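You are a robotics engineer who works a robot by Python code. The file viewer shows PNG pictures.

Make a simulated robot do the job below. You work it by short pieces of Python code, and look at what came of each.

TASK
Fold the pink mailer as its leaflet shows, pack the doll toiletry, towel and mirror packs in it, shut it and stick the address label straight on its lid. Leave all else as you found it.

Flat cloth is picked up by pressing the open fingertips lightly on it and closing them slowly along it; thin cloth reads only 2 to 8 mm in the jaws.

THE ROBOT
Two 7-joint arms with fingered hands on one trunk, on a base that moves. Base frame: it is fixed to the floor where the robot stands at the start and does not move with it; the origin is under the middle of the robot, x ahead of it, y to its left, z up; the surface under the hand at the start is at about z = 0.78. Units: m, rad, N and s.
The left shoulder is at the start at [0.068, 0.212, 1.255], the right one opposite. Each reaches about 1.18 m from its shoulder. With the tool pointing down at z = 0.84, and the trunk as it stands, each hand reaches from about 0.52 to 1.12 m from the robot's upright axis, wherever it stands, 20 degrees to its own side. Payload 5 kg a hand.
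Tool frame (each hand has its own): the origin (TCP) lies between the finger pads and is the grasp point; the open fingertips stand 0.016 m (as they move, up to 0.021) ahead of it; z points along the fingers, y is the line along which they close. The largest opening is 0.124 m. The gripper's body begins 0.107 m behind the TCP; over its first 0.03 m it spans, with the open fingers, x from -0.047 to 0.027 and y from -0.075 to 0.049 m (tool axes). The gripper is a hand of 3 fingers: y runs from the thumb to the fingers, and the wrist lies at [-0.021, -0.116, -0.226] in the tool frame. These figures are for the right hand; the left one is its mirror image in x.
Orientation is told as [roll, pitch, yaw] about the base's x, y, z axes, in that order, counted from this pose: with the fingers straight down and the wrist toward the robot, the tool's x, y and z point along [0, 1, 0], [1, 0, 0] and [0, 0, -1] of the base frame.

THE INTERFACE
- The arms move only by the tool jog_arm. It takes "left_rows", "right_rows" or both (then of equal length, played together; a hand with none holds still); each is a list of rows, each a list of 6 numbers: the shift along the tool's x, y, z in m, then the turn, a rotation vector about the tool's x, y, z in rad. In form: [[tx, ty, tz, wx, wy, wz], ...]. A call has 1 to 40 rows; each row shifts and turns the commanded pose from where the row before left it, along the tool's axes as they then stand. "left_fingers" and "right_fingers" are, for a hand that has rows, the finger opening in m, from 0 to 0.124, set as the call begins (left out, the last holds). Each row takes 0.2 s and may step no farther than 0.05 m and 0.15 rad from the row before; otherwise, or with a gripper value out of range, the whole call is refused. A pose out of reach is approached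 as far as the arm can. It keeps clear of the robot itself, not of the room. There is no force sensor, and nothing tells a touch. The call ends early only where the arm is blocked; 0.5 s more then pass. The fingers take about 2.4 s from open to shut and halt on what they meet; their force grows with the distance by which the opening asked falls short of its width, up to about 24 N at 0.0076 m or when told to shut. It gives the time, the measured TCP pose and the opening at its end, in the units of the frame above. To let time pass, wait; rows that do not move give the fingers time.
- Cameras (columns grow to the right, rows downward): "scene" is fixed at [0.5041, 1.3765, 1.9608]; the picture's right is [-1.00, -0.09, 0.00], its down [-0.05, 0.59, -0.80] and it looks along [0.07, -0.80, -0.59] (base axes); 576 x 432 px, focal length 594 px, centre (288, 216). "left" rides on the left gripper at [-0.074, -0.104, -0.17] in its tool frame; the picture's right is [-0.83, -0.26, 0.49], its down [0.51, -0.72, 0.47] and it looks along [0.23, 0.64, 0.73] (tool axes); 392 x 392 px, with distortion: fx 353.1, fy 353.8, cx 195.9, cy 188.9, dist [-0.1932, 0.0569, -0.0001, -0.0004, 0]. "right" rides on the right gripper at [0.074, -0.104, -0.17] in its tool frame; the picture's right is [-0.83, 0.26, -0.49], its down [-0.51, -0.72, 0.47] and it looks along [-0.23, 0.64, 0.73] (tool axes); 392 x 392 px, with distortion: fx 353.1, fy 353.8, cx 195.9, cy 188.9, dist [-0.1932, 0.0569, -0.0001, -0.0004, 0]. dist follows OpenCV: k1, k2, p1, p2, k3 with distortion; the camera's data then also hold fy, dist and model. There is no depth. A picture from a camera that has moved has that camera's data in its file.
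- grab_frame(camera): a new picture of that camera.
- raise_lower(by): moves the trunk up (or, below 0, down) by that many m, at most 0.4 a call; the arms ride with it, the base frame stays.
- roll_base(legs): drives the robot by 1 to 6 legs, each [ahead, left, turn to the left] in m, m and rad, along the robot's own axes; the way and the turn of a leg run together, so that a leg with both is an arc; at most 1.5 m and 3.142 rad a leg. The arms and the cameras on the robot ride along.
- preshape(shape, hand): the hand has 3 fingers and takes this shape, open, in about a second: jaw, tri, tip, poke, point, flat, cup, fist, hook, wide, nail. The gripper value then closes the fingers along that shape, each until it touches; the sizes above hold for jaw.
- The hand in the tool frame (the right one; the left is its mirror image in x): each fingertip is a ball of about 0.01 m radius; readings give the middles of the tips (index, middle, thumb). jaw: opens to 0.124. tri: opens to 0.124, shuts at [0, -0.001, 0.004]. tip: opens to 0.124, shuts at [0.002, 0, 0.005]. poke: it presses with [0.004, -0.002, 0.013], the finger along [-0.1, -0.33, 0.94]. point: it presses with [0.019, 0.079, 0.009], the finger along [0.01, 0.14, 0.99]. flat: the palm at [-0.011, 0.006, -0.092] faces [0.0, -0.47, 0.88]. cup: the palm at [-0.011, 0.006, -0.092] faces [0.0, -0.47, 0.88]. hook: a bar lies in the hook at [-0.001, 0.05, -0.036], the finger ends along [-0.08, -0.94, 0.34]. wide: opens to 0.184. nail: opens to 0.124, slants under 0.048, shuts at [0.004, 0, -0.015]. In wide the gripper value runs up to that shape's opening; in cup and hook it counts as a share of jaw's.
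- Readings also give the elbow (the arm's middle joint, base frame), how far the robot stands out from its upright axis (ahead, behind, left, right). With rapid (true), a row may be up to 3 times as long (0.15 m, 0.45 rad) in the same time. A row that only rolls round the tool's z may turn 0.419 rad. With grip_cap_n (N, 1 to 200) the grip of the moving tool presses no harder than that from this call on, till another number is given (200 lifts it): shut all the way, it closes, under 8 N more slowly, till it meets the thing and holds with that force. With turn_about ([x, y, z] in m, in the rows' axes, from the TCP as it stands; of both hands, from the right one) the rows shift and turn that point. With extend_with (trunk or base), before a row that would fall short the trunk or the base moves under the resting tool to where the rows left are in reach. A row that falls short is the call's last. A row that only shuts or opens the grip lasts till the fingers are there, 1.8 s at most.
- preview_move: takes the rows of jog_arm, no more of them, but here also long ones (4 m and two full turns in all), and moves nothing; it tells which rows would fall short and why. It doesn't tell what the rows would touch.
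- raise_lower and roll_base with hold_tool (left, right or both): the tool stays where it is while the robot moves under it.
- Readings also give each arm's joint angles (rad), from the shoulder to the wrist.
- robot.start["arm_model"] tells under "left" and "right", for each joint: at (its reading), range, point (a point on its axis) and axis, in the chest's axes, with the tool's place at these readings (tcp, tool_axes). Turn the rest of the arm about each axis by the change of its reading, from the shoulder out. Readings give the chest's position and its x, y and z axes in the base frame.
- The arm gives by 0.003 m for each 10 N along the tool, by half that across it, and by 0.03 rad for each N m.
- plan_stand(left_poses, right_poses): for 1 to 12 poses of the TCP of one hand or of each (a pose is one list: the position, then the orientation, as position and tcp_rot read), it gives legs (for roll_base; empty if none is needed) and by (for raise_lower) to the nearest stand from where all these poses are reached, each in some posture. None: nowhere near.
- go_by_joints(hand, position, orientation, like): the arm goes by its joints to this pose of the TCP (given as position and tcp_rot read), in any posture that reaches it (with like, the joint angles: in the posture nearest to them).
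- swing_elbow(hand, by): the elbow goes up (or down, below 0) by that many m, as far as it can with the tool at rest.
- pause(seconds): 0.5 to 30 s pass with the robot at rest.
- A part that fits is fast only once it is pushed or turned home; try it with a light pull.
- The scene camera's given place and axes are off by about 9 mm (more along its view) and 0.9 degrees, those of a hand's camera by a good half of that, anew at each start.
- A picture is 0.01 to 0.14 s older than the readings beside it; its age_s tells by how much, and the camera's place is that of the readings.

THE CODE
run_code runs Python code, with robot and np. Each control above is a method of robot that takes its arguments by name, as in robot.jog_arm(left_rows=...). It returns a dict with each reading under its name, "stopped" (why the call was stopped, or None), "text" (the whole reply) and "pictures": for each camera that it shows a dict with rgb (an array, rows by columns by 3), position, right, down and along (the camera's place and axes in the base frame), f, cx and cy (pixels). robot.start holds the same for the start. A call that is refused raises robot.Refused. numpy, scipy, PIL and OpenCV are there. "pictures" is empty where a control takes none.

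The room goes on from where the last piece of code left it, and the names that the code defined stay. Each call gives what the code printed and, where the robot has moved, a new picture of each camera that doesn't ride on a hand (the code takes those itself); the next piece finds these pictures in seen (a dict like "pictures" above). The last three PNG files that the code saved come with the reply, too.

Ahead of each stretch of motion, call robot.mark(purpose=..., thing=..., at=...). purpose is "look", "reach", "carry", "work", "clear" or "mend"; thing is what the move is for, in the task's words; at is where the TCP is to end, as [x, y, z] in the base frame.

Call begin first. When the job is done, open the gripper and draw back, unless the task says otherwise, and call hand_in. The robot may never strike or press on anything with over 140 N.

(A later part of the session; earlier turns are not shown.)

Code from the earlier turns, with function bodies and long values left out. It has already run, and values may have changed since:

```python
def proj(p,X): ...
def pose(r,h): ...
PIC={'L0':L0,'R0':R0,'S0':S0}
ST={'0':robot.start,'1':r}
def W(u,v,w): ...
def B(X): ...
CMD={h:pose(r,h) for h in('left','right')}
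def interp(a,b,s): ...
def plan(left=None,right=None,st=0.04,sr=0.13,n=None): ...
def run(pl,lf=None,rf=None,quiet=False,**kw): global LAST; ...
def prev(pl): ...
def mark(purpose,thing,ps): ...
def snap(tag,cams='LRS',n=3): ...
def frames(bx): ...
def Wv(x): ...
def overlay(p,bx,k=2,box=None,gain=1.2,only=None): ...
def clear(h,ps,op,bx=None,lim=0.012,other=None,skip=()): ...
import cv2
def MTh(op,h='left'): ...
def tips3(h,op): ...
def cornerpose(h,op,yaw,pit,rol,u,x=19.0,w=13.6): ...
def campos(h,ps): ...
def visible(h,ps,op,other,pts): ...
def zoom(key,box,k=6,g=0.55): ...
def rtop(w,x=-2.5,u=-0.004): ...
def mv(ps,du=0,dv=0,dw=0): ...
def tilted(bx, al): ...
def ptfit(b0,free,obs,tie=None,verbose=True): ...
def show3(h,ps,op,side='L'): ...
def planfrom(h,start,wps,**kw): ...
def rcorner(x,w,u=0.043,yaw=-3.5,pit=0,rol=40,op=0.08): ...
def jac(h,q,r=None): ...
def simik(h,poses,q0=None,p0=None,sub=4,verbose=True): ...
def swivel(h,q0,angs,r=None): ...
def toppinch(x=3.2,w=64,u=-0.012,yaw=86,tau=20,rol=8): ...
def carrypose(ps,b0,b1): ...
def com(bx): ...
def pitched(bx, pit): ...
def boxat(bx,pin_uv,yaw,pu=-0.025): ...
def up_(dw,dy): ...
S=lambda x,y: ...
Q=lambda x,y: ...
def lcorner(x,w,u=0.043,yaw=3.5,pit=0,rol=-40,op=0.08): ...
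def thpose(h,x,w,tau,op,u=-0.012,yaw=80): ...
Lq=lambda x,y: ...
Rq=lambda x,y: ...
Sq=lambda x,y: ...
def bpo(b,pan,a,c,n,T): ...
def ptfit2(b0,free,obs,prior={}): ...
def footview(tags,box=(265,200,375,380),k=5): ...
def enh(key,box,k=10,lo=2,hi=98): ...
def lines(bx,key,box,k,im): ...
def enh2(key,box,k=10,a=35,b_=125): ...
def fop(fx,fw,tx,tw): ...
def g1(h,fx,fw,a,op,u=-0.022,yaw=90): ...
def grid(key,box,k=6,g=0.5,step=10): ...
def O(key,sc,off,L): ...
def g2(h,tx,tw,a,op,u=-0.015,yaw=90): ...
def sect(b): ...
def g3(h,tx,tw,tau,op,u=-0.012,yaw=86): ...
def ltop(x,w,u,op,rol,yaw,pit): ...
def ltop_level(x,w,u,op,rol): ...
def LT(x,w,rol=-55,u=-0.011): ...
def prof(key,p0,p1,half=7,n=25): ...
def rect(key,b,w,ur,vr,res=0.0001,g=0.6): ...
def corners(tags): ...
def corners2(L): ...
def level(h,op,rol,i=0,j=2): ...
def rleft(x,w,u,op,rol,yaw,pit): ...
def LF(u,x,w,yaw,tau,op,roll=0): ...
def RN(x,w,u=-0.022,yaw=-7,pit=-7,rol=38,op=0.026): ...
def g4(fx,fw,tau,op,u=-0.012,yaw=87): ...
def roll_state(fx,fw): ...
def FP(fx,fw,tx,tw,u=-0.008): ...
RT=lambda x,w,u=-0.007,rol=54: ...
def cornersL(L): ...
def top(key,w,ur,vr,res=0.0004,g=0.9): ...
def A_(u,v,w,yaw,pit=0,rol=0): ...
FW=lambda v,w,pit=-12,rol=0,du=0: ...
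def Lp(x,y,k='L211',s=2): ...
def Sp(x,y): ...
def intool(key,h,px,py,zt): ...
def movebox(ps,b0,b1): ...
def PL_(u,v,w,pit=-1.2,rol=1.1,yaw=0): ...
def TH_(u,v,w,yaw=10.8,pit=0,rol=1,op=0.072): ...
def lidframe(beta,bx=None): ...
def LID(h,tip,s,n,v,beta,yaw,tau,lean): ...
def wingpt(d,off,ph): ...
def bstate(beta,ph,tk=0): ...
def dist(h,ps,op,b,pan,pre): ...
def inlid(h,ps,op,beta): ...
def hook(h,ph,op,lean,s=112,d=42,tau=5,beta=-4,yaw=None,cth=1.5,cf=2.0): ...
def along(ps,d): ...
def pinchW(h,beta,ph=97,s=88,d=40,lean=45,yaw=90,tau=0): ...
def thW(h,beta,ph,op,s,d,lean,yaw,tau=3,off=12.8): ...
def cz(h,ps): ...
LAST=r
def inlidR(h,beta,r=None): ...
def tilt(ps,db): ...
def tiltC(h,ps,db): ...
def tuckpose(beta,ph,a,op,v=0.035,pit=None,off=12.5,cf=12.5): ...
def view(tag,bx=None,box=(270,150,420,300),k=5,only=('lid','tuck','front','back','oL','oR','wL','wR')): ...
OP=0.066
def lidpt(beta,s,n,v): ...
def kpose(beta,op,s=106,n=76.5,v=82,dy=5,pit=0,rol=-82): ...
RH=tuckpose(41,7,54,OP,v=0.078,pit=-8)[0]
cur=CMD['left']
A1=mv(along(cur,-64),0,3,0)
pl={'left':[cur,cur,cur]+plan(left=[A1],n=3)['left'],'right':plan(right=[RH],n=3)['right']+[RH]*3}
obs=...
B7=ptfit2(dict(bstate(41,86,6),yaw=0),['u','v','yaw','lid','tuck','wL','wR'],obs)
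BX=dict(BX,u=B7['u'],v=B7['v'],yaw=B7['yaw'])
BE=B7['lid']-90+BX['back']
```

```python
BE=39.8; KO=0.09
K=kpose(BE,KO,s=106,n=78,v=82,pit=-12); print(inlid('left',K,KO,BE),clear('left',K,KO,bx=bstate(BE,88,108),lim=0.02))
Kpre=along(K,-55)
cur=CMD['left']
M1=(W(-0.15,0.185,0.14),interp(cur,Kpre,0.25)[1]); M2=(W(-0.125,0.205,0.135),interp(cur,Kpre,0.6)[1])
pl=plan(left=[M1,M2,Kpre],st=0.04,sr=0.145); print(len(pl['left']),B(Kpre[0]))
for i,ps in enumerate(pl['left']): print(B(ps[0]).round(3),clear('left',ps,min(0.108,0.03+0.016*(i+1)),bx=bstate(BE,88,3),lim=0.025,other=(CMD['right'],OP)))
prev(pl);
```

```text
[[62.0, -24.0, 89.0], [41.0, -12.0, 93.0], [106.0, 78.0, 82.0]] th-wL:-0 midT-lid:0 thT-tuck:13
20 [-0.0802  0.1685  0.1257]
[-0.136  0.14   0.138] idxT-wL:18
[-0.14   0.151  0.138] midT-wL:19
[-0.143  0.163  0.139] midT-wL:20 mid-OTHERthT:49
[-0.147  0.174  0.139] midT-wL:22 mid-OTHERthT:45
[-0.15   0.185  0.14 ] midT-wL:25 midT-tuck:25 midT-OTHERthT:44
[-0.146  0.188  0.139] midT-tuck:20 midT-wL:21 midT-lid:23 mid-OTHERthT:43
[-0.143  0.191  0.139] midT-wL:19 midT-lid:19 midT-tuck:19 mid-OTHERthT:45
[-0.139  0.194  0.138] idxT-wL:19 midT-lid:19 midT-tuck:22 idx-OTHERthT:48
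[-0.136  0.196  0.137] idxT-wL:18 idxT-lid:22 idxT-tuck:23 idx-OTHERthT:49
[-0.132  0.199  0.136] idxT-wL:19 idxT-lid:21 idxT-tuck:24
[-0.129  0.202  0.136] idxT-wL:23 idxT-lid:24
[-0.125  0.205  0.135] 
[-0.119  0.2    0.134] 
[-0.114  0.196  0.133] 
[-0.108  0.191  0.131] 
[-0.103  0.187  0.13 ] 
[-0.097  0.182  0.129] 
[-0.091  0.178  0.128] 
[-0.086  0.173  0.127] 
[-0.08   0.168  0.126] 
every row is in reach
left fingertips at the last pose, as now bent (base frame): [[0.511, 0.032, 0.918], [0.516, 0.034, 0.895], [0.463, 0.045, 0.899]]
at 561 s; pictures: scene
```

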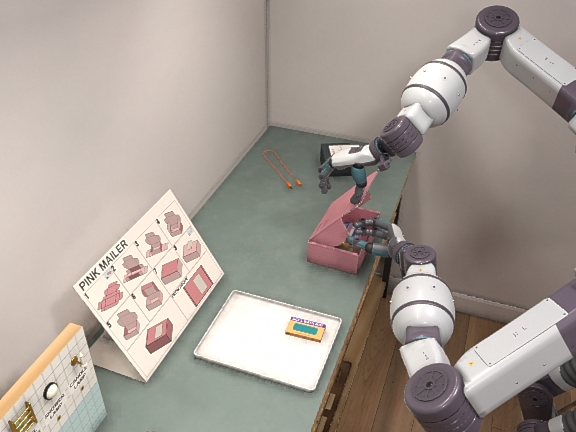

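```python
M0=(W(-0.160,0.150,0.14),interp(cur,Kpre,0.1)[1]); M1=(W(-0.162,0.195,0.14),interp(cur,Kpre,0.3)[1]); M2=(W(-0.125,0.21,0.135),interp(cur,Kpre,0.62)[1])
pl=plan(left=[M0,M1,M2,Kpre],st=0.04,sr=0.145); print(len(pl['left']))
worst=[]
for rate in (0.006,0.011,0.02):
    out=[clear('left',ps,min(0.108,0.03+rate*(i+1)),bx=bstate(BE,88,3),lim=0.014,other=(CMD['right'],OP)) for i,ps in enumerate(pl['left'])]
    print(rate,[(i,o) for i,o in enumerate(out) if o]); worst+=[o for o in out if o]
r=prev(pl)
vals=[int(t.split(':')[1]) for o in worst for t in o.split()]
if 'every row' in r['text'] and (not vals or min(vals)>=9):
    mark('reach','support the mailer lid by its left wing',K)
    r=run(pl,lf=0.108)
    snap('238'); view('238',bstate(BE,88,3))
    print(inlidR('left',BE))
```

```text
20
0.006 []
0.011 []
0.02 []
every row is in reach
left fingertips at the last pose, as now bent (base frame): [[0.51, 0.032, 0.918], [0.516, 0.035, 0.895], [0.463, 0.045, 0.9]]
t 565.8 stopped None
left [-0.084   0.1681  0.126 ] [  3.4 -12.3 -82.1] err mm [-3.9 -0.4  0.3] deg 0.4 open 0.1077 elbow [-0.52  0.7   0.17] q [1.07, 0.67, -1.068, 1.705, 0.796, 0.093, 1.381]
   tips [[-0.0243, 0.1651, 0.1463], [-0.0189, 0.169, 0.1225], [-0.1466, 0.161, 0.1117]]
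EXTRA ["left joints allow a turn about the tool's z of: [6.283, -2.967]"]
[[71.0, -27.0, 143.0], [49.0, -16.0, 147.0], [122.0, 89.0, 135.0]]
at 566 s; pictures: scene, a.png, b.png
```

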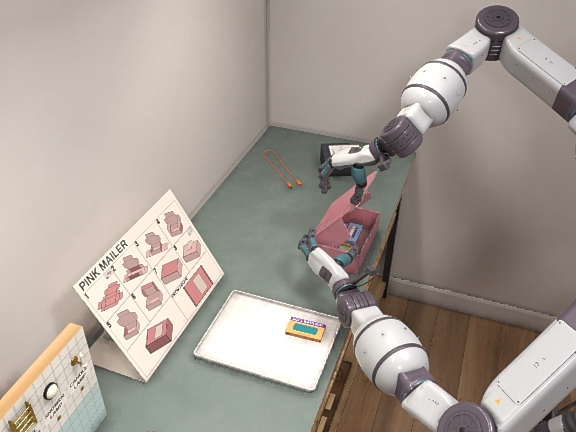

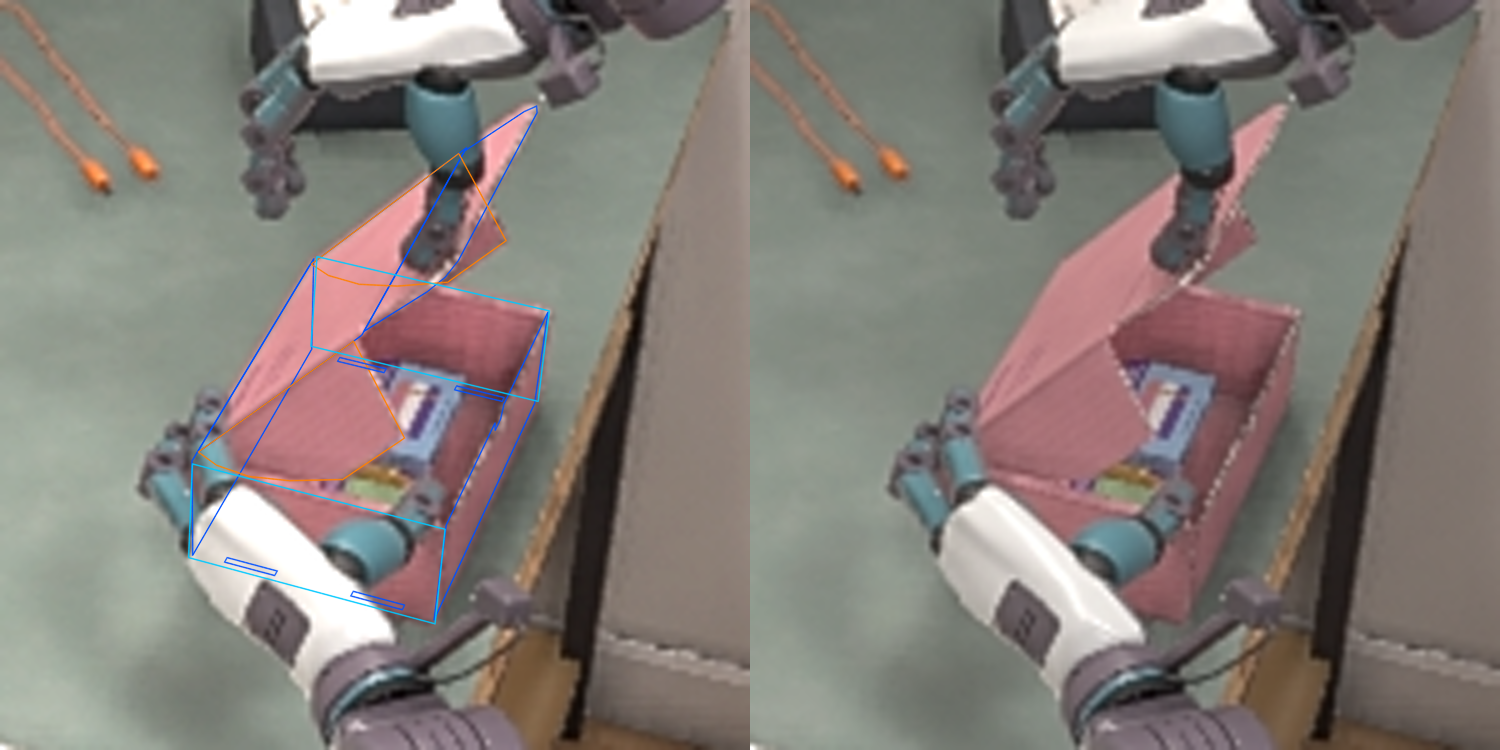

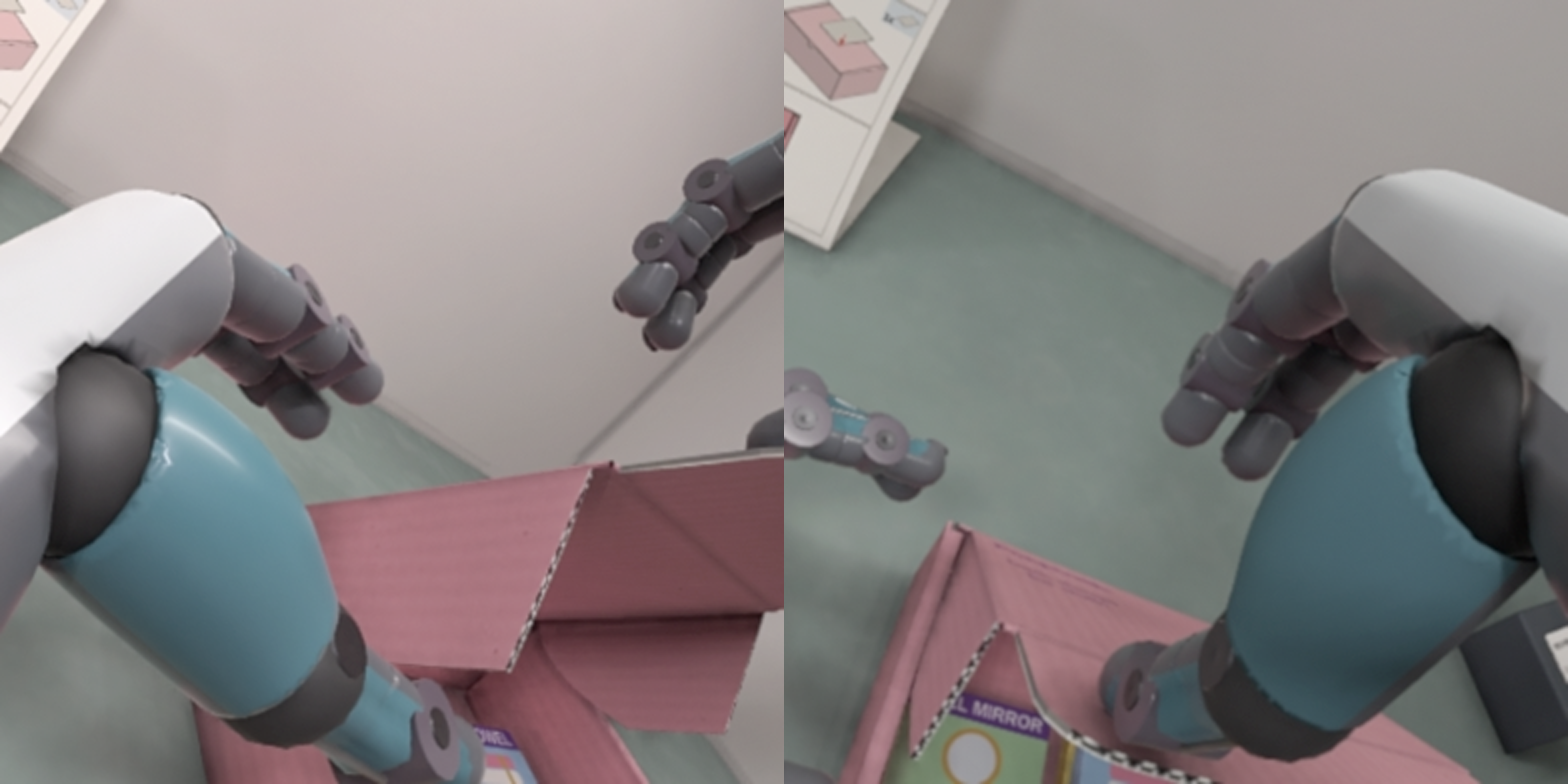

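```python
bx=bstate(BE,88.5,3); T=frames(bx)
for nm,a,c,px in(('wL',0.2683,0.1685,(509/2,671/2)),('wL',0.29,0.105,(592/2,468/2)),('wR',0.2683,-0.1685,(727/2,733/2))):
    print(nm,proj(PIC['L238'],Wv(bpo(bx,nm,a,c,0,T))).round(1),px)
K=kpose(BE,KO,s=102,n=78,v=82,pit=-14); print(inlid('left',K,KO,BE),clear('left',K,KO,bx=bstate(BE,88,108),lim=0.02),'|',clear('left',K,0.108,bx=bx,lim=0.02))
Kc=mv(K,3.5,0,0)
pl=plan(left=[along(Kc,-30),Kc],st=0.02,sr=0.1); print(len(pl['left']))
for ps in pl['left']: print(clear('left',mv(ps,-3.5),0.108,bx=bx,lim=0.02))
r=run(pl)
print(inlidR('left',BE))
snap('239'); view('239',bx)
```

```text
wL [254. 337.] (254.5, 335.5)
wL [294.8 235.2] (296.0, 234.0)
wR [360.5 366.5] (363.5, 366.5)
[[62.0, -25.0, 89.0], [40.0, -14.0, 93.0], [102.0, 78.0, 82.0]] th-wL:0 midT-lid:3 th-tuck:17 | th-wL:5 midT-lid:11 th-iL:20 th-bL:20
3
thT-wL:15
thT-wL:10 midT-lid:12 thT-iL:18 thT-bL:18
th-wL:5 midT-lid:11 th-iL:20 th-bL:20
t 566.9 stopped None
left [-0.0742  0.1127  0.1181] [  3.2 -14.  -82. ] err mm [-4.2 -1.2  1.1] deg 0.2 open 0.1077 elbow [-0.51  0.65  0.14] q [1.049, 0.545, -1.033, 1.639, 0.757, 0.066, 1.316]
   tips [[-0.0151, 0.1095, 0.1402], [-0.009, 0.1135, 0.1166], [-0.1364, 0.1059, 0.1019]]
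EXTRA ["left joints allow a turn about the tool's z of: [6.283, -2.967]"]
[[59.0, -32.0, 88.0], [37.0, -21.0, 92.0], [107.0, 86.0, 80.0]]
at 567 s; pictures: scene, a.png, b.png
```

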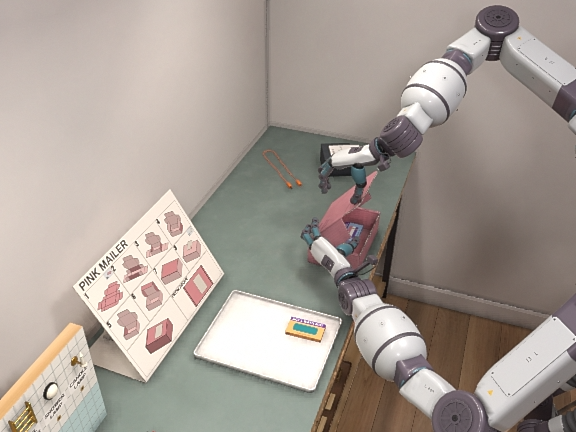

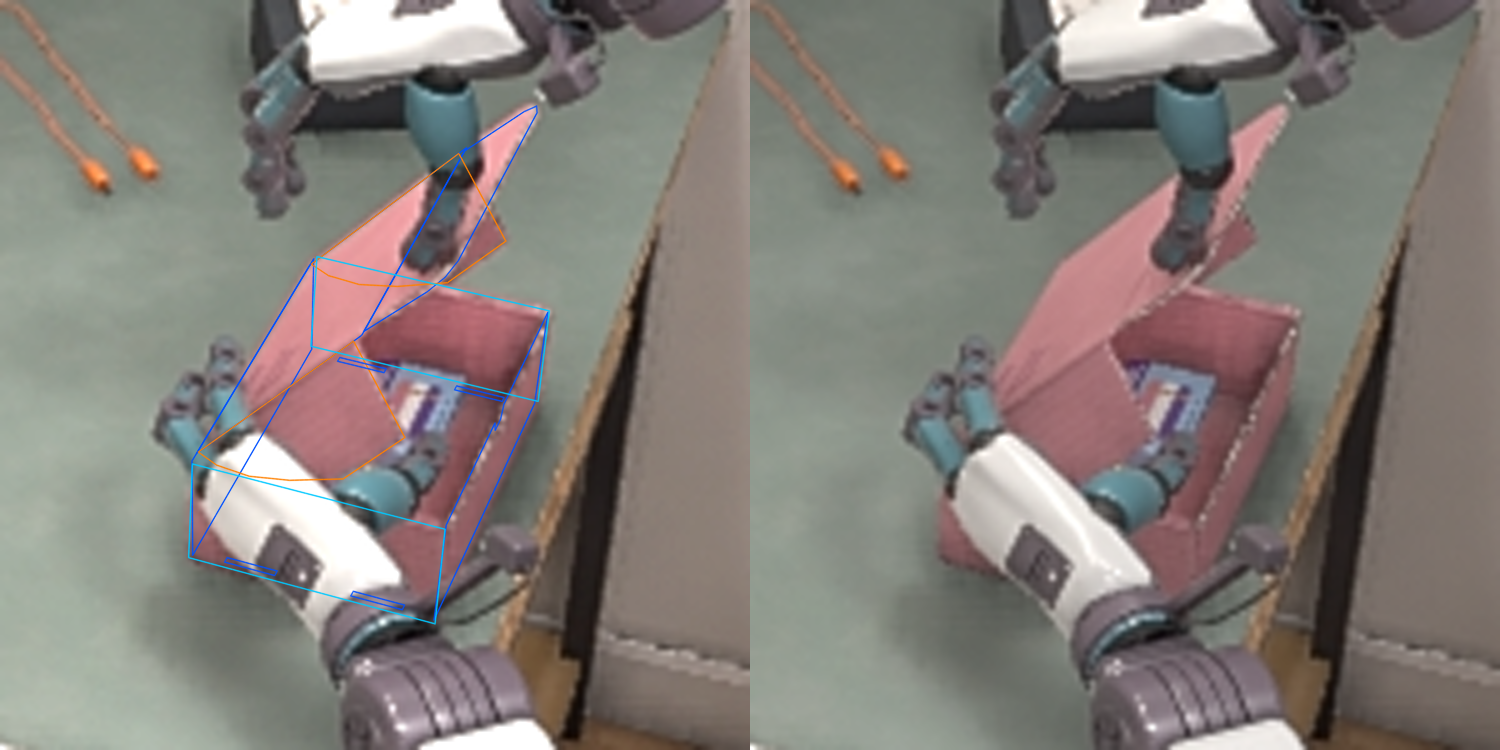

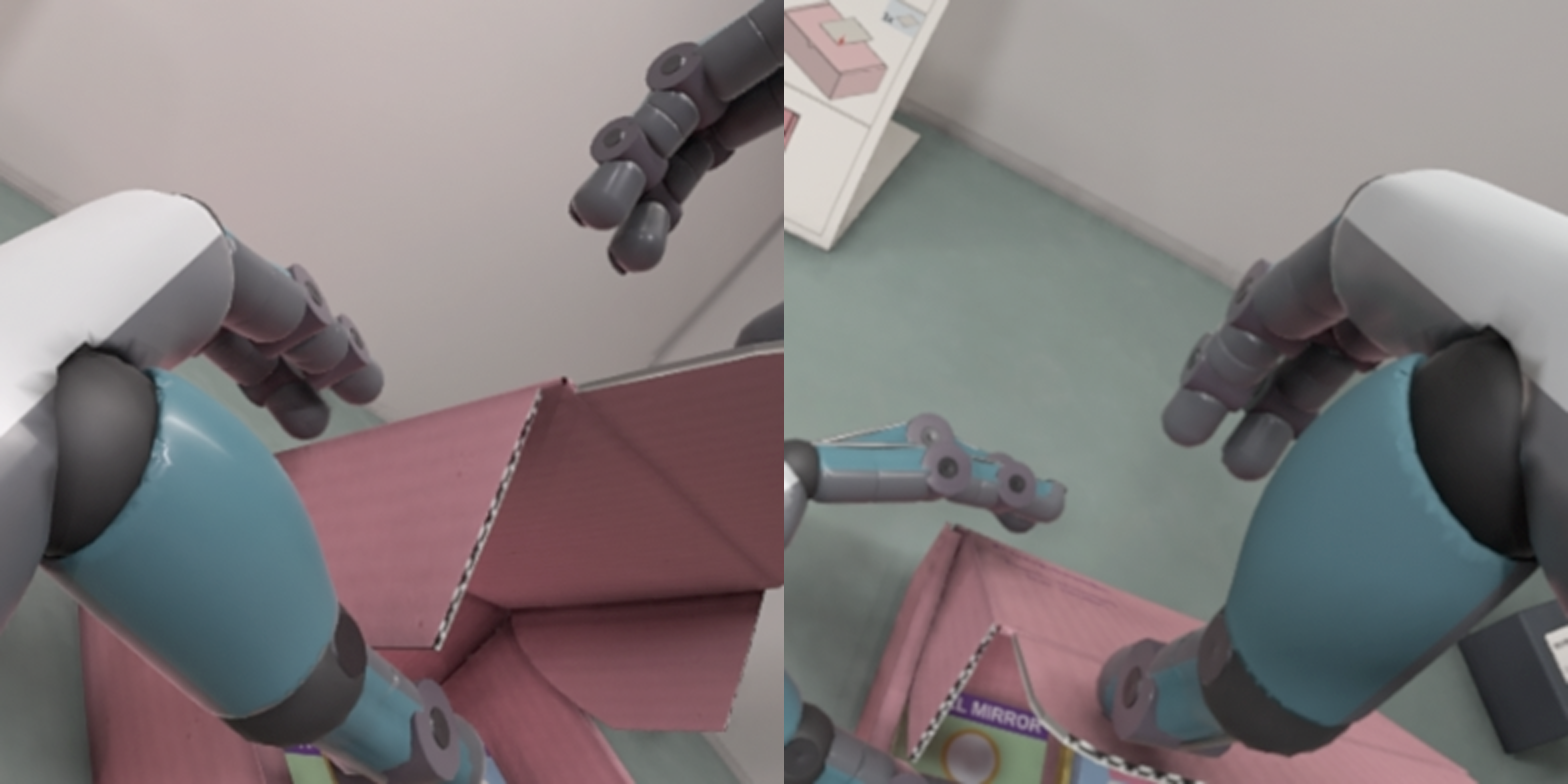

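```python
a=np.hstack([zoom('R238',(0,230,200,392),4,0.8),zoom('R239',(0,230,200,392),4,0.8)])
cv2.imwrite('a.png',cv2.cvtColor(a,cv2.COLOR_RGB2BGR))
b=np.hstack([zoom('S238',(295,160,400,280),7,0.9),zoom('S239',(295,160,400,280),7,0.9)])
cv2.imwrite('b.png',cv2.cvtColor(b,cv2.COLOR_RGB2BGR))
cv2.imwrite('c.png',cv2.cvtColor(overlay(PIC['L239'],bstate(BE,88.5,3),3,only=('lid','tuck','wL','wR','oL','oR','back')),cv2.COLOR_RGB2BGR))
```

```text
at 567 s; pictures: a.png, b.png, c.png
```

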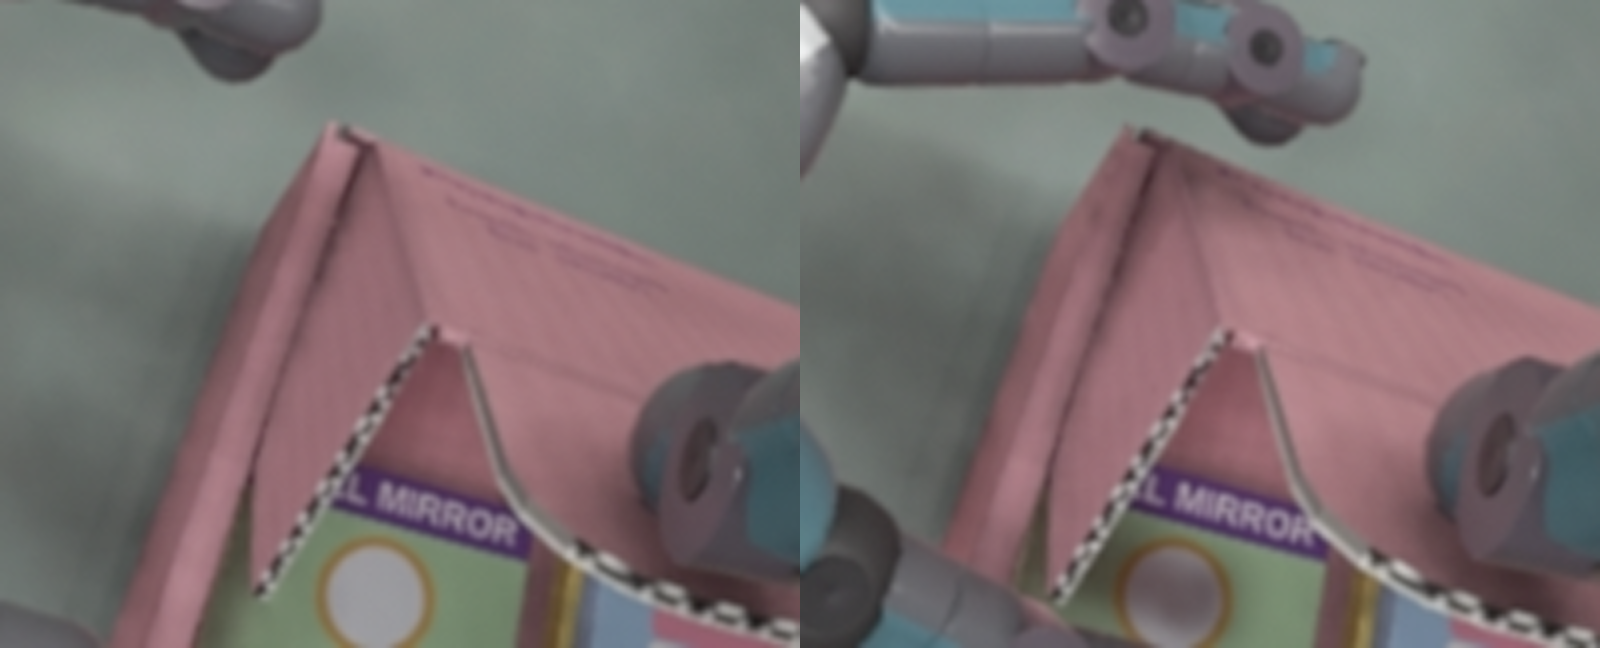

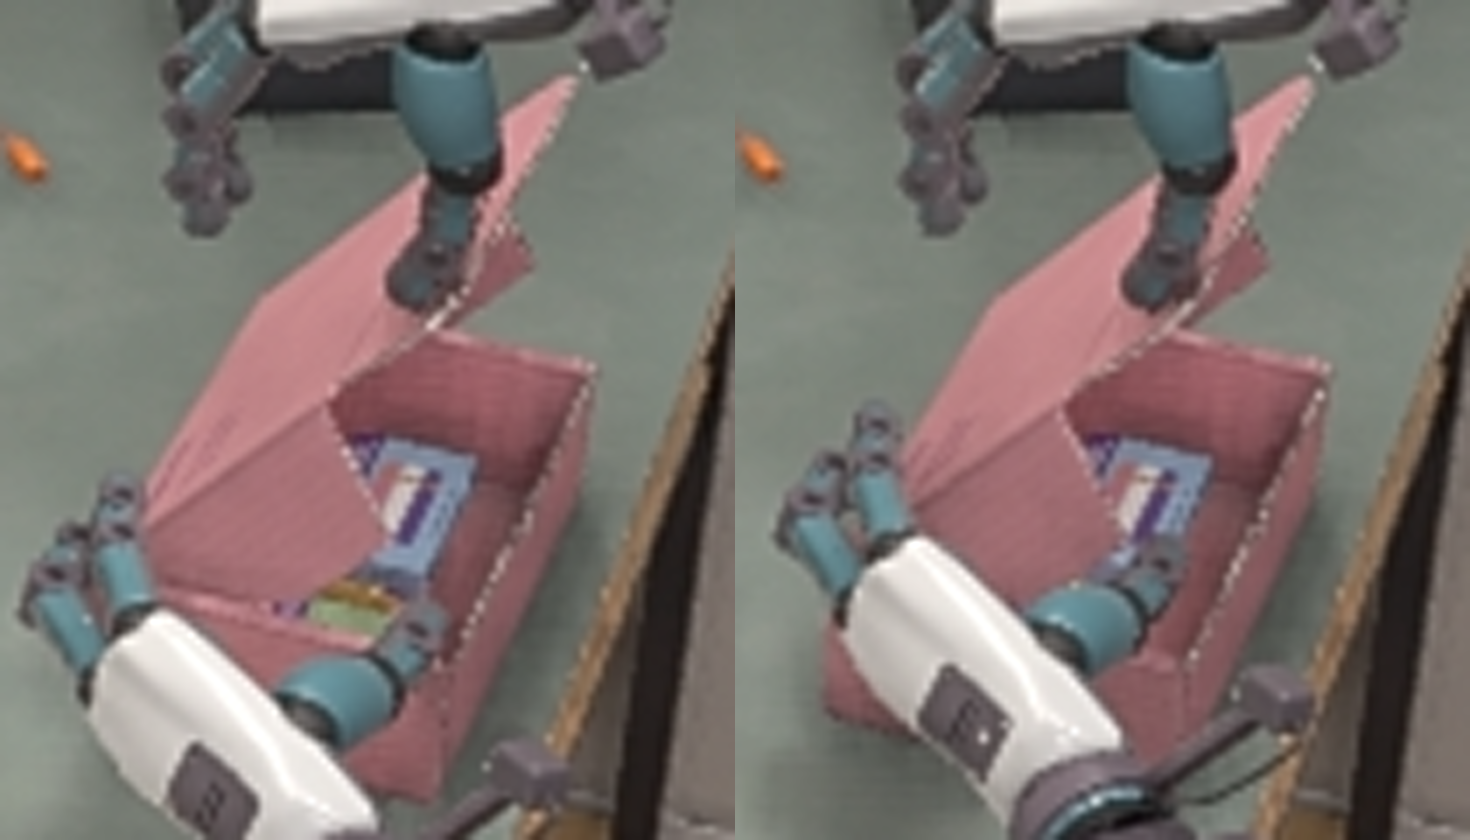

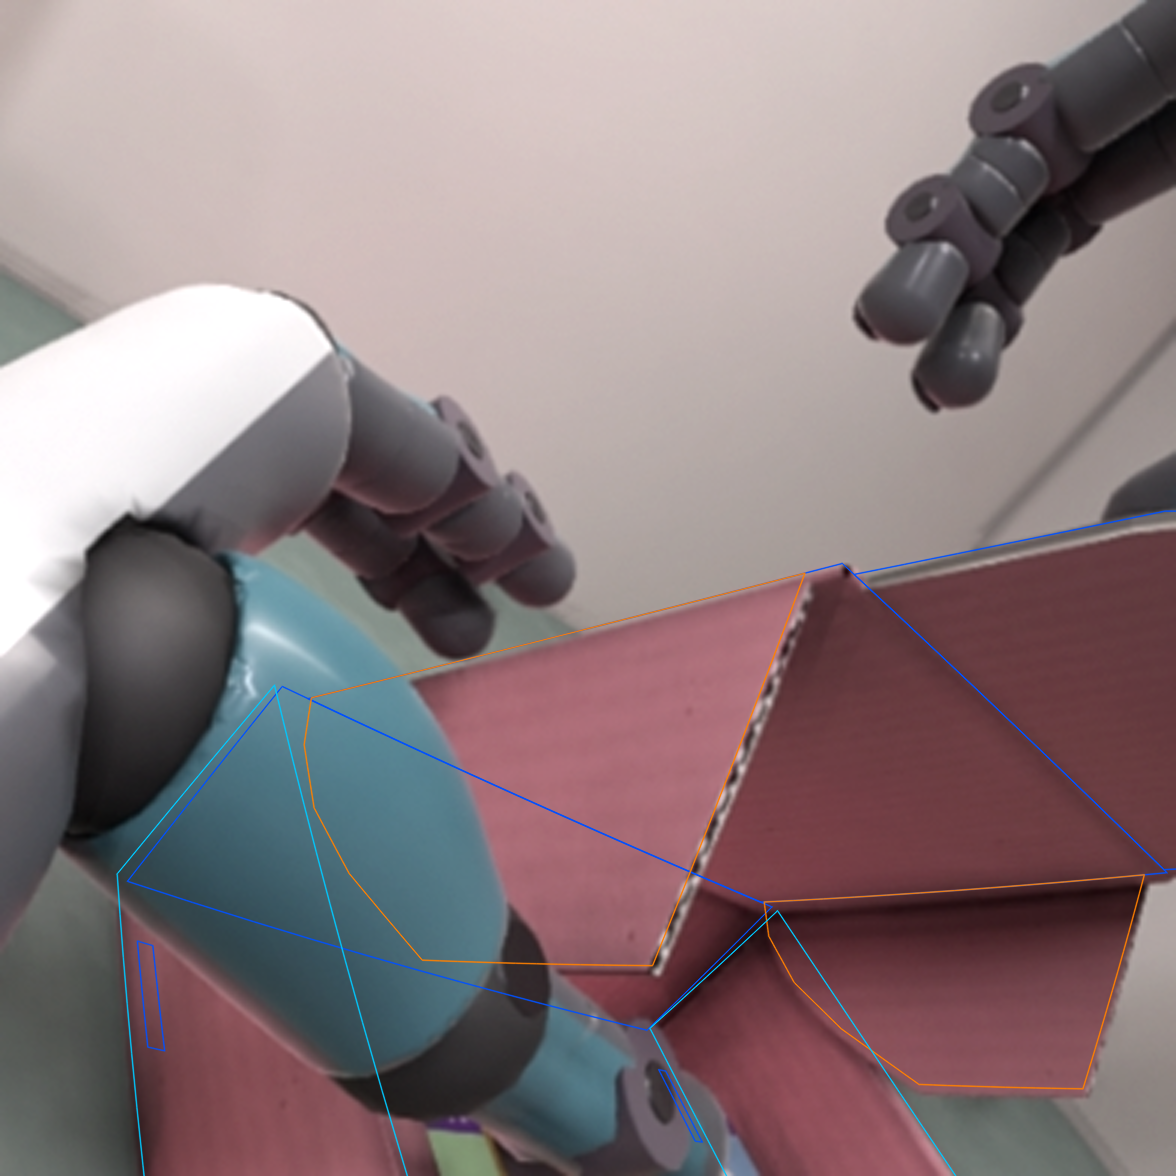

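```python
BE=40.5
LK=(pose(LAST,'left'),0.093)
seq=[(8,54,-8),(20,55,-8),(32,54,-8),(45,53,-8),(58,52,-8),(70,51,-8),(82,50,-8),(92,49,-8),(100,48,-8)]
WP=[]
for ph,a,pit in seq:
    ps,_=tuckpose(BE,ph,a,OP,v=0.076-0.00008*ph,pit=pit); WP.append(ps)
    print(ph,inlid('right',ps,OP,BE),'contact pitch %.1f'%tuckpose(BE,ph,a,OP,v=0.07)[1],clear('right',ps,OP,bx=bstate(BE,88,ph),other=LK,lim=0.016))
CL=[]
for be,ph,a in [(45,104,46),(52,107,44),(58,108,43),(64,108,42),(69,105,40),(73,101,38)]:
    ps,pit=tuckpose(be,ph,a,OP,v=0.068); CL.append(ps)
    print(be,ph,round(pit,1),inlid('right',ps,OP,be),clear('right',ps,OP,bx=bstate(be,88,ph),lim=0.016))
simik('right',WP+CL)
prev(plan(right=WP+CL,st=0.015,sr=0.1));
```

```text
8 [[157.0, -77.0, -84.0], [157.0, -77.0, -59.0], [204.0, -5.0, -75.0]] contact pitch 43.8 thT-tuck:1
20 [[157.0, -65.0, -83.0], [157.0, -65.0, -58.0], [204.0, 7.0, -74.0]] contact pitch 35.7 thT-tuck:1
32 [[154.0, -54.0, -82.0], [154.0, -54.0, -57.0], [201.0, 18.0, -73.0]] contact pitch 28.1 thT-tuck:1
45 [[148.0, -44.0, -81.0], [148.0, -44.0, -56.0], [195.0, 29.0, -72.0]] contact pitch 20.4 thT-tuck:1
58 [[139.0, -35.0, -80.0], [139.0, -35.0, -55.0], [187.0, 37.0, -71.0]] contact pitch 13.5 thT-tuck:1
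70 [[130.0, -29.0, -79.0], [130.0, -29.0, -54.0], [178.0, 44.0, -70.0]] contact pitch 8.3 thT-tuck:1
82 [[121.0, -24.0, -78.0], [121.0, -24.0, -53.0], [168.0, 48.0, -69.0]] contact pitch 4.5 thT-tuck:1 idxT-lid:13
92 [[112.0, -23.0, -78.0], [112.0, -23.0, -53.0], [159.0, 49.0, -69.0]] contact pitch 3.0 thT-tuck:1 midT-lid:12 idxT-OTHERidxT:31
100 [[105.0, -23.0, -77.0], [105.0, -23.0, -52.0], [152.0, 49.0, -68.0]] contact pitch 3.0 thT-tuck:1 idxT-lid:12 idxT-OTHERidxT:25
45 104 0.1 [[88.0, -13.0, -77.0], [88.0, -13.0, -52.0], [150.0, 48.0, -68.0]] thT-tuck:1 idxT-lid:1
52 107 -5.1 [[84.0, -13.0, -77.0], [84.0, -13.0, -52.0], [148.0, 46.0, -68.0]] thT-tuck:1 idxT-lid:1
58 108 -10.2 [[83.0, -13.0, -77.0], [83.0, -13.0, -52.0], [147.0, 45.0, -68.0]] thT-tuck:1 idxT-lid:1
64 108 -15.4 [[82.0, -12.0, -77.0], [82.0, -12.0, -52.0], [147.0, 44.0, -68.0]] idxT-lid:1 thT-tuck:1 thT-front:13
69 105 -18.7 [[83.0, -12.0, -77.0], [83.0, -12.0, -52.0], [150.0, 42.0, -68.0]] idxT-lid:1 thT-tuck:1 thT-front:2
73 101 -20.9 [[85.0, -13.0, -77.0], [85.0, -13.0, -52.0], [154.0, 40.0, -68.0]] thT-front:-5 thT-tuck:1 midT-lid:1
0 [-2. -8. -0.] [-0.69  2.41  0.98  2.09  0.85 -1.1   1.68] dq 0.06 elbow [-0.39 -0.29  0.62] wrist [-0.23  0.08  0.45]
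1 [-2. -8. -0.] [-0.7   2.4   0.98  2.12  0.83 -1.11  1.7 ] dq 0.02 elbow [-0.4  -0.3   0.61] wrist [-0.24  0.08  0.44]
2 [-2. -8. -0.] [-0.71  2.4   0.97  2.13  0.8  -1.11  1.72] dq 0.02 elbow [-0.39 -0.3   0.61] wrist [-0.25  0.08  0.43]
3 [-2. -8. -0.] [-0.73  2.4   0.96  2.14  0.78 -1.12  1.74] dq 0.03 elbow [-0.39 -0.3   0.6 ] wrist [-0.25  0.08  0.42]
4 [-2. -8. -0.] [-0.75  2.4   0.96  2.14  0.75 -1.12  1.75] dq 0.03 elbow [-0.39 -0.3   0.6 ] wrist [-0.26  0.08  0.41]
5 [-2. -8. -0.] [-0.76  2.4   0.95  2.13  0.73 -1.11  1.76] dq 0.02 elbow [-0.39 -0.3   0.59] wrist [-0.25  0.08  0.4 ]
6 [-2. -8. -0.] [-0.78  2.4   0.95  2.12  0.71 -1.1   1.77] dq 0.02 elbow [-0.39 -0.3   0.58] wrist [-0.25  0.08  0.39]
7 [-2. -8. -0.] [-0.79  2.4   0.94  2.11  0.7  -1.09  1.77] dq 0.01 elbow [-0.38 -0.29  0.58] wrist [-0.25  0.08  0.38]
8 [-2. -8. -0.] [-0.8   2.41  0.94  2.09  0.69 -1.09  1.77] dq 0.01 elbow [-0.38 -0.29  0.58] wrist [-0.24  0.08  0.38]
9 [-2.  0.  0.] [-0.81  2.43  0.94  2.02  0.88 -1.02  1.65] dq 0.19 elbow [-0.37 -0.28  0.58] wrist [-0.21  0.08  0.38]
10 [-2. -5.  0.] [-0.84  2.42  0.93  2.07  0.7  -1.06  1.77] dq 0.18 elbow [-0.37 -0.29  0.56] wrist [-0.24  0.08  0.35]
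11 [ -2. -10.  -0.] [-0.88  2.41  0.92  2.11  0.54 -1.12  1.86] dq 0.17 elbow [-0.37 -0.29  0.55] wrist [-0.26  0.08  0.33]
12 [ -2. -15.  -0.] [-0.93  2.41  0.91  2.14  0.38 -1.19  1.95] dq 0.16 elbow [-0.37 -0.29  0.53] wrist [-0.28  0.08  0.3 ]
13 [ -2. -19.   0.] [-0.96  2.41  0.9   2.16  0.28 -1.24  2.  ] dq 0.1 elbow [-0.37 -0.29  0.52] wrist [-0.3   0.08  0.28]
14 [ -2. -21.   0.] [-0.98  2.42  0.88  2.17  0.21 -1.27  2.03] dq 0.07 elbow [-0.37 -0.29  0.51] wrist [-0.31  0.08  0.27]
every row is in reach
right fingertips at the last pose, as now bent (base frame): [[0.477, -0.022, 0.89], [0.47, -0.046, 0.891], [0.397, -0.007, 0.86]]
at 567 s; pictures: scene
```

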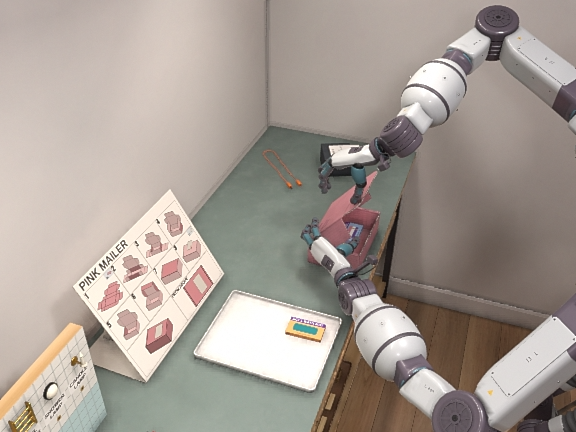

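```python
mark('work','fold the tuck of the mailer lid',WP[-1])
pr_=plan(right=WP[:4],st=0.009,sr=0.08)['right']
pl={'right':[CMD['right']]*2+pr_}; pl['left']=[CMD['left']]*len(pl['right'])
r=run(pl,lf=0.093)
snap('240'); view('240',bstate(BE,88,45))
print(inlidR('left',BE),inlidR('right',BE))
```

```text
t 569.5 stopped None
right [-0.1091  0.0995  0.2166] [-1.9 -7.8  0.1] err mm [-1.3  2.   2.9] deg 0.2 open 0.0657 elbow [-0.39 -0.3   0.6 ] q [-0.724, 2.391, 0.976, 2.14, 0.789, -1.122, 1.724]
   tips [[-0.0664, 0.1069, 0.2177], [-0.0665, 0.0822, 0.2169], [-0.1514, 0.1011, 0.2068]]
left [-0.0748  0.1125  0.1167] [  3.5 -15.  -82.3] err mm [-4.7 -1.5 -0.3] deg 1.1 open 0.0934 elbow [-0.51  0.65  0.13] q [1.051, 0.543, -1.033, 1.635, 0.752, 0.082, 1.311]
   tips [[-0.0236, 0.1098, 0.1376], [-0.0161, 0.113, 0.1166], [-0.1287, 0.1069, 0.0959]]
EXTRA ["left joints allow a turn about the tool's z of: [6.283, -2.967]", "right joints allow a turn about the tool's z of: [1.047, -0.873]"]
[[62.0, -24.0, 88.0], [41.0, -16.0, 91.0], [99.0, 83.0, 81.0]] [[151.0, -44.0, -83.0], [150.0, -44.0, -59.0], [197.0, 28.0, -75.0]]
at 569 s; pictures: scene, a.png, b.png
```

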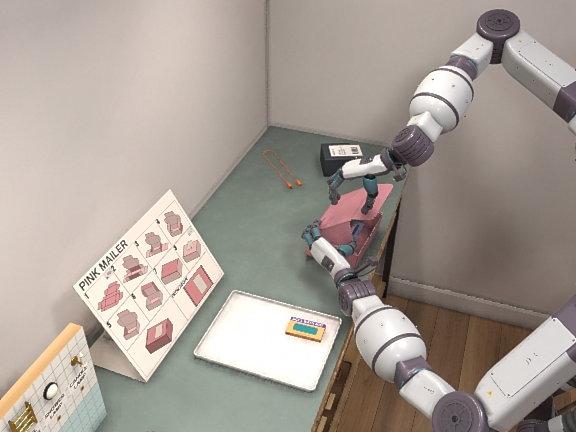

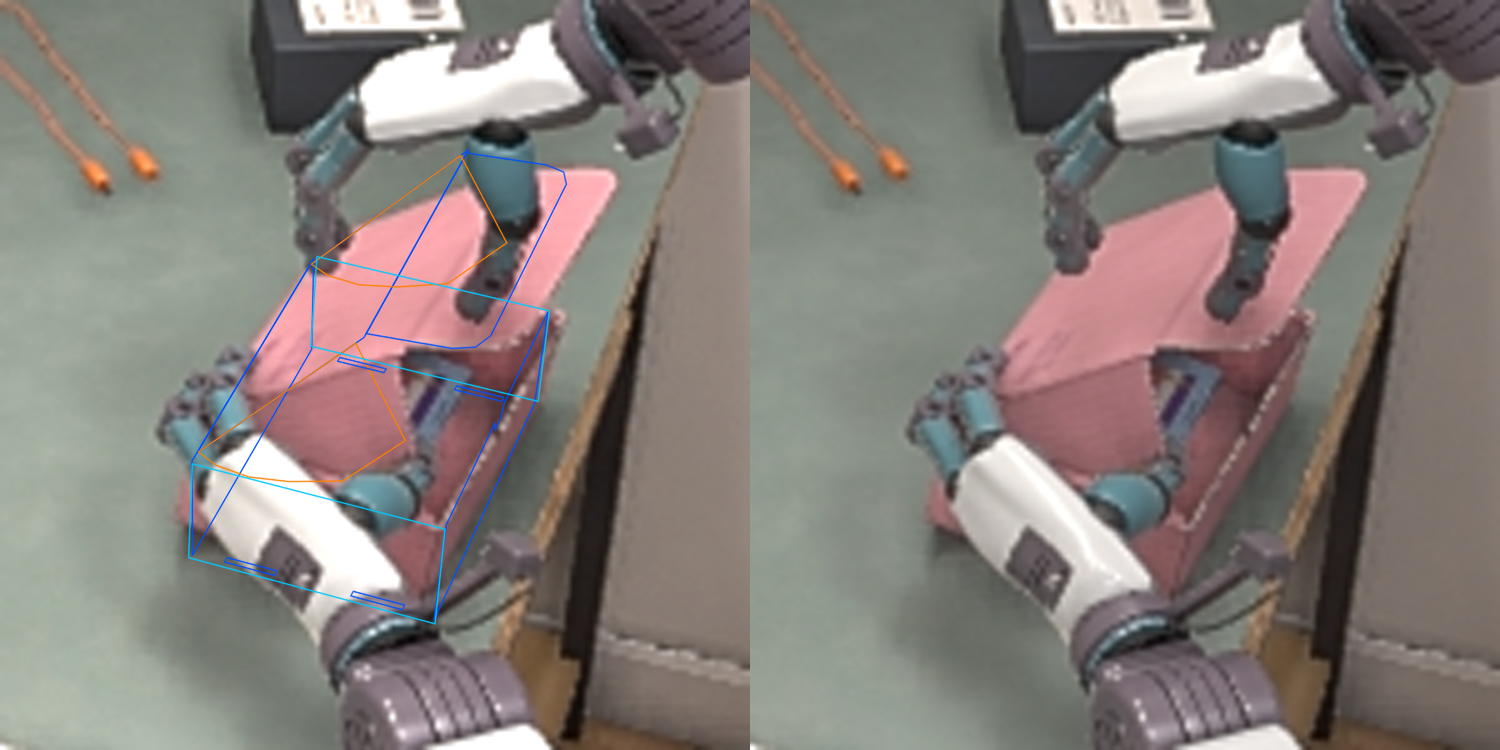

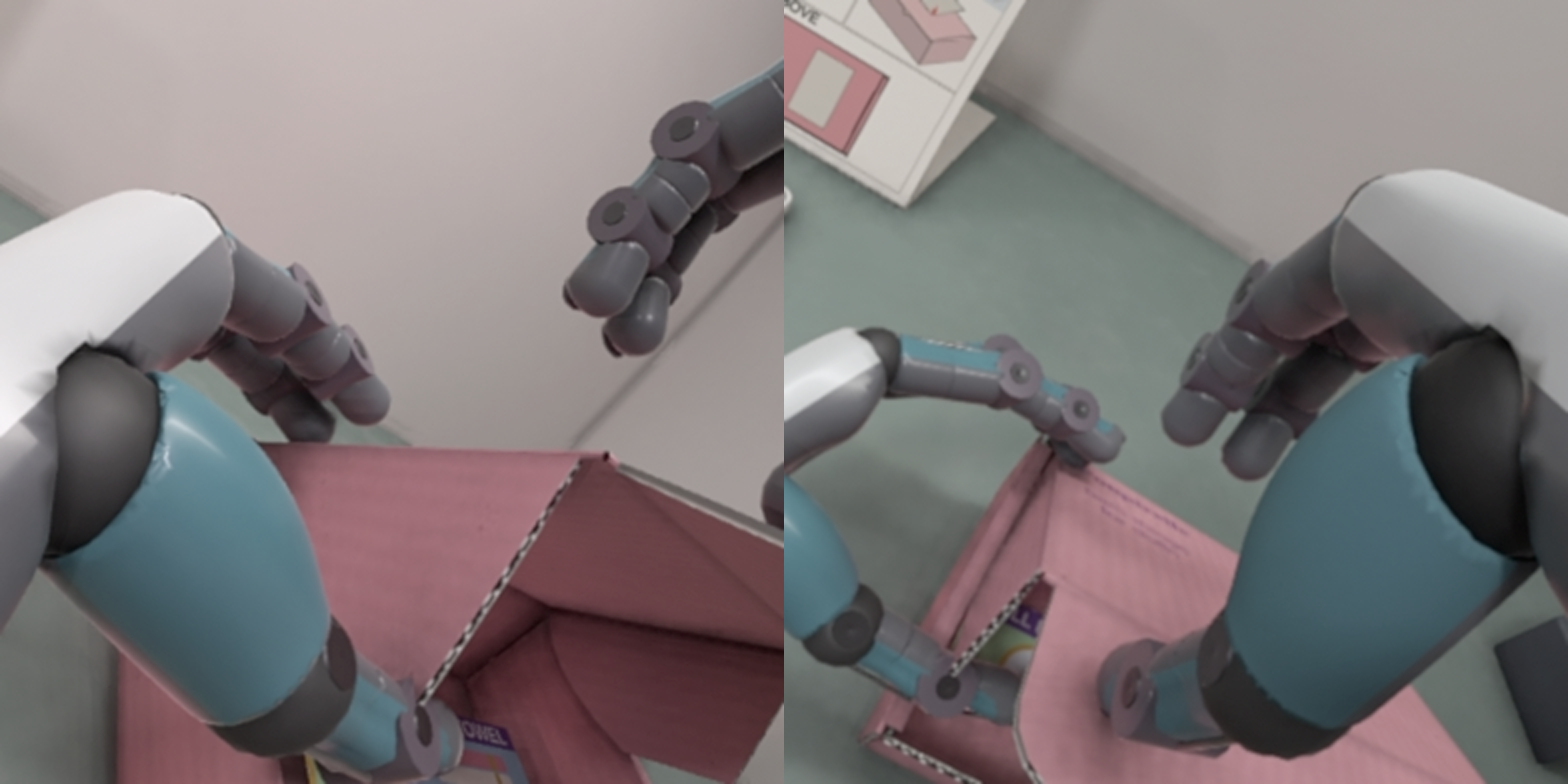

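```python
cv2.imwrite('a.png',cv2.cvtColor(zoom('S240',(295,170,405,280),10,0.9),cv2.COLOR_RGB2BGR))
cv2.imwrite('b.png',cv2.cvtColor(zoom('L240',(0,132,392,392),4,0.7),cv2.COLOR_RGB2BGR))
cv2.imwrite('c.png',cv2.cvtColor(zoom('R240',(0,152,392,392),4,0.8),cv2.COLOR_RGB2BGR))
print(LAST['left_fingertips'],ST['239']['left_fingertips'],LAST['right_fingertips'])
```

```text
[[-0.0078, 0.0546, 0.0048], [0.0147, 0.0566, 0.0051], [0.0058, -0.0577, 0.0031]] [[-0.008, 0.0624, 0.0055], [0.0167, 0.0628, 0.0053], [0.0001, -0.0645, 0.0034]] [[0.0088, 0.0422, 0.0047], [-0.0159, 0.0428, 0.0055], [0.0002, -0.0433, 0.004]]
at 569 s; pictures: a.png, b.png, c.png
```

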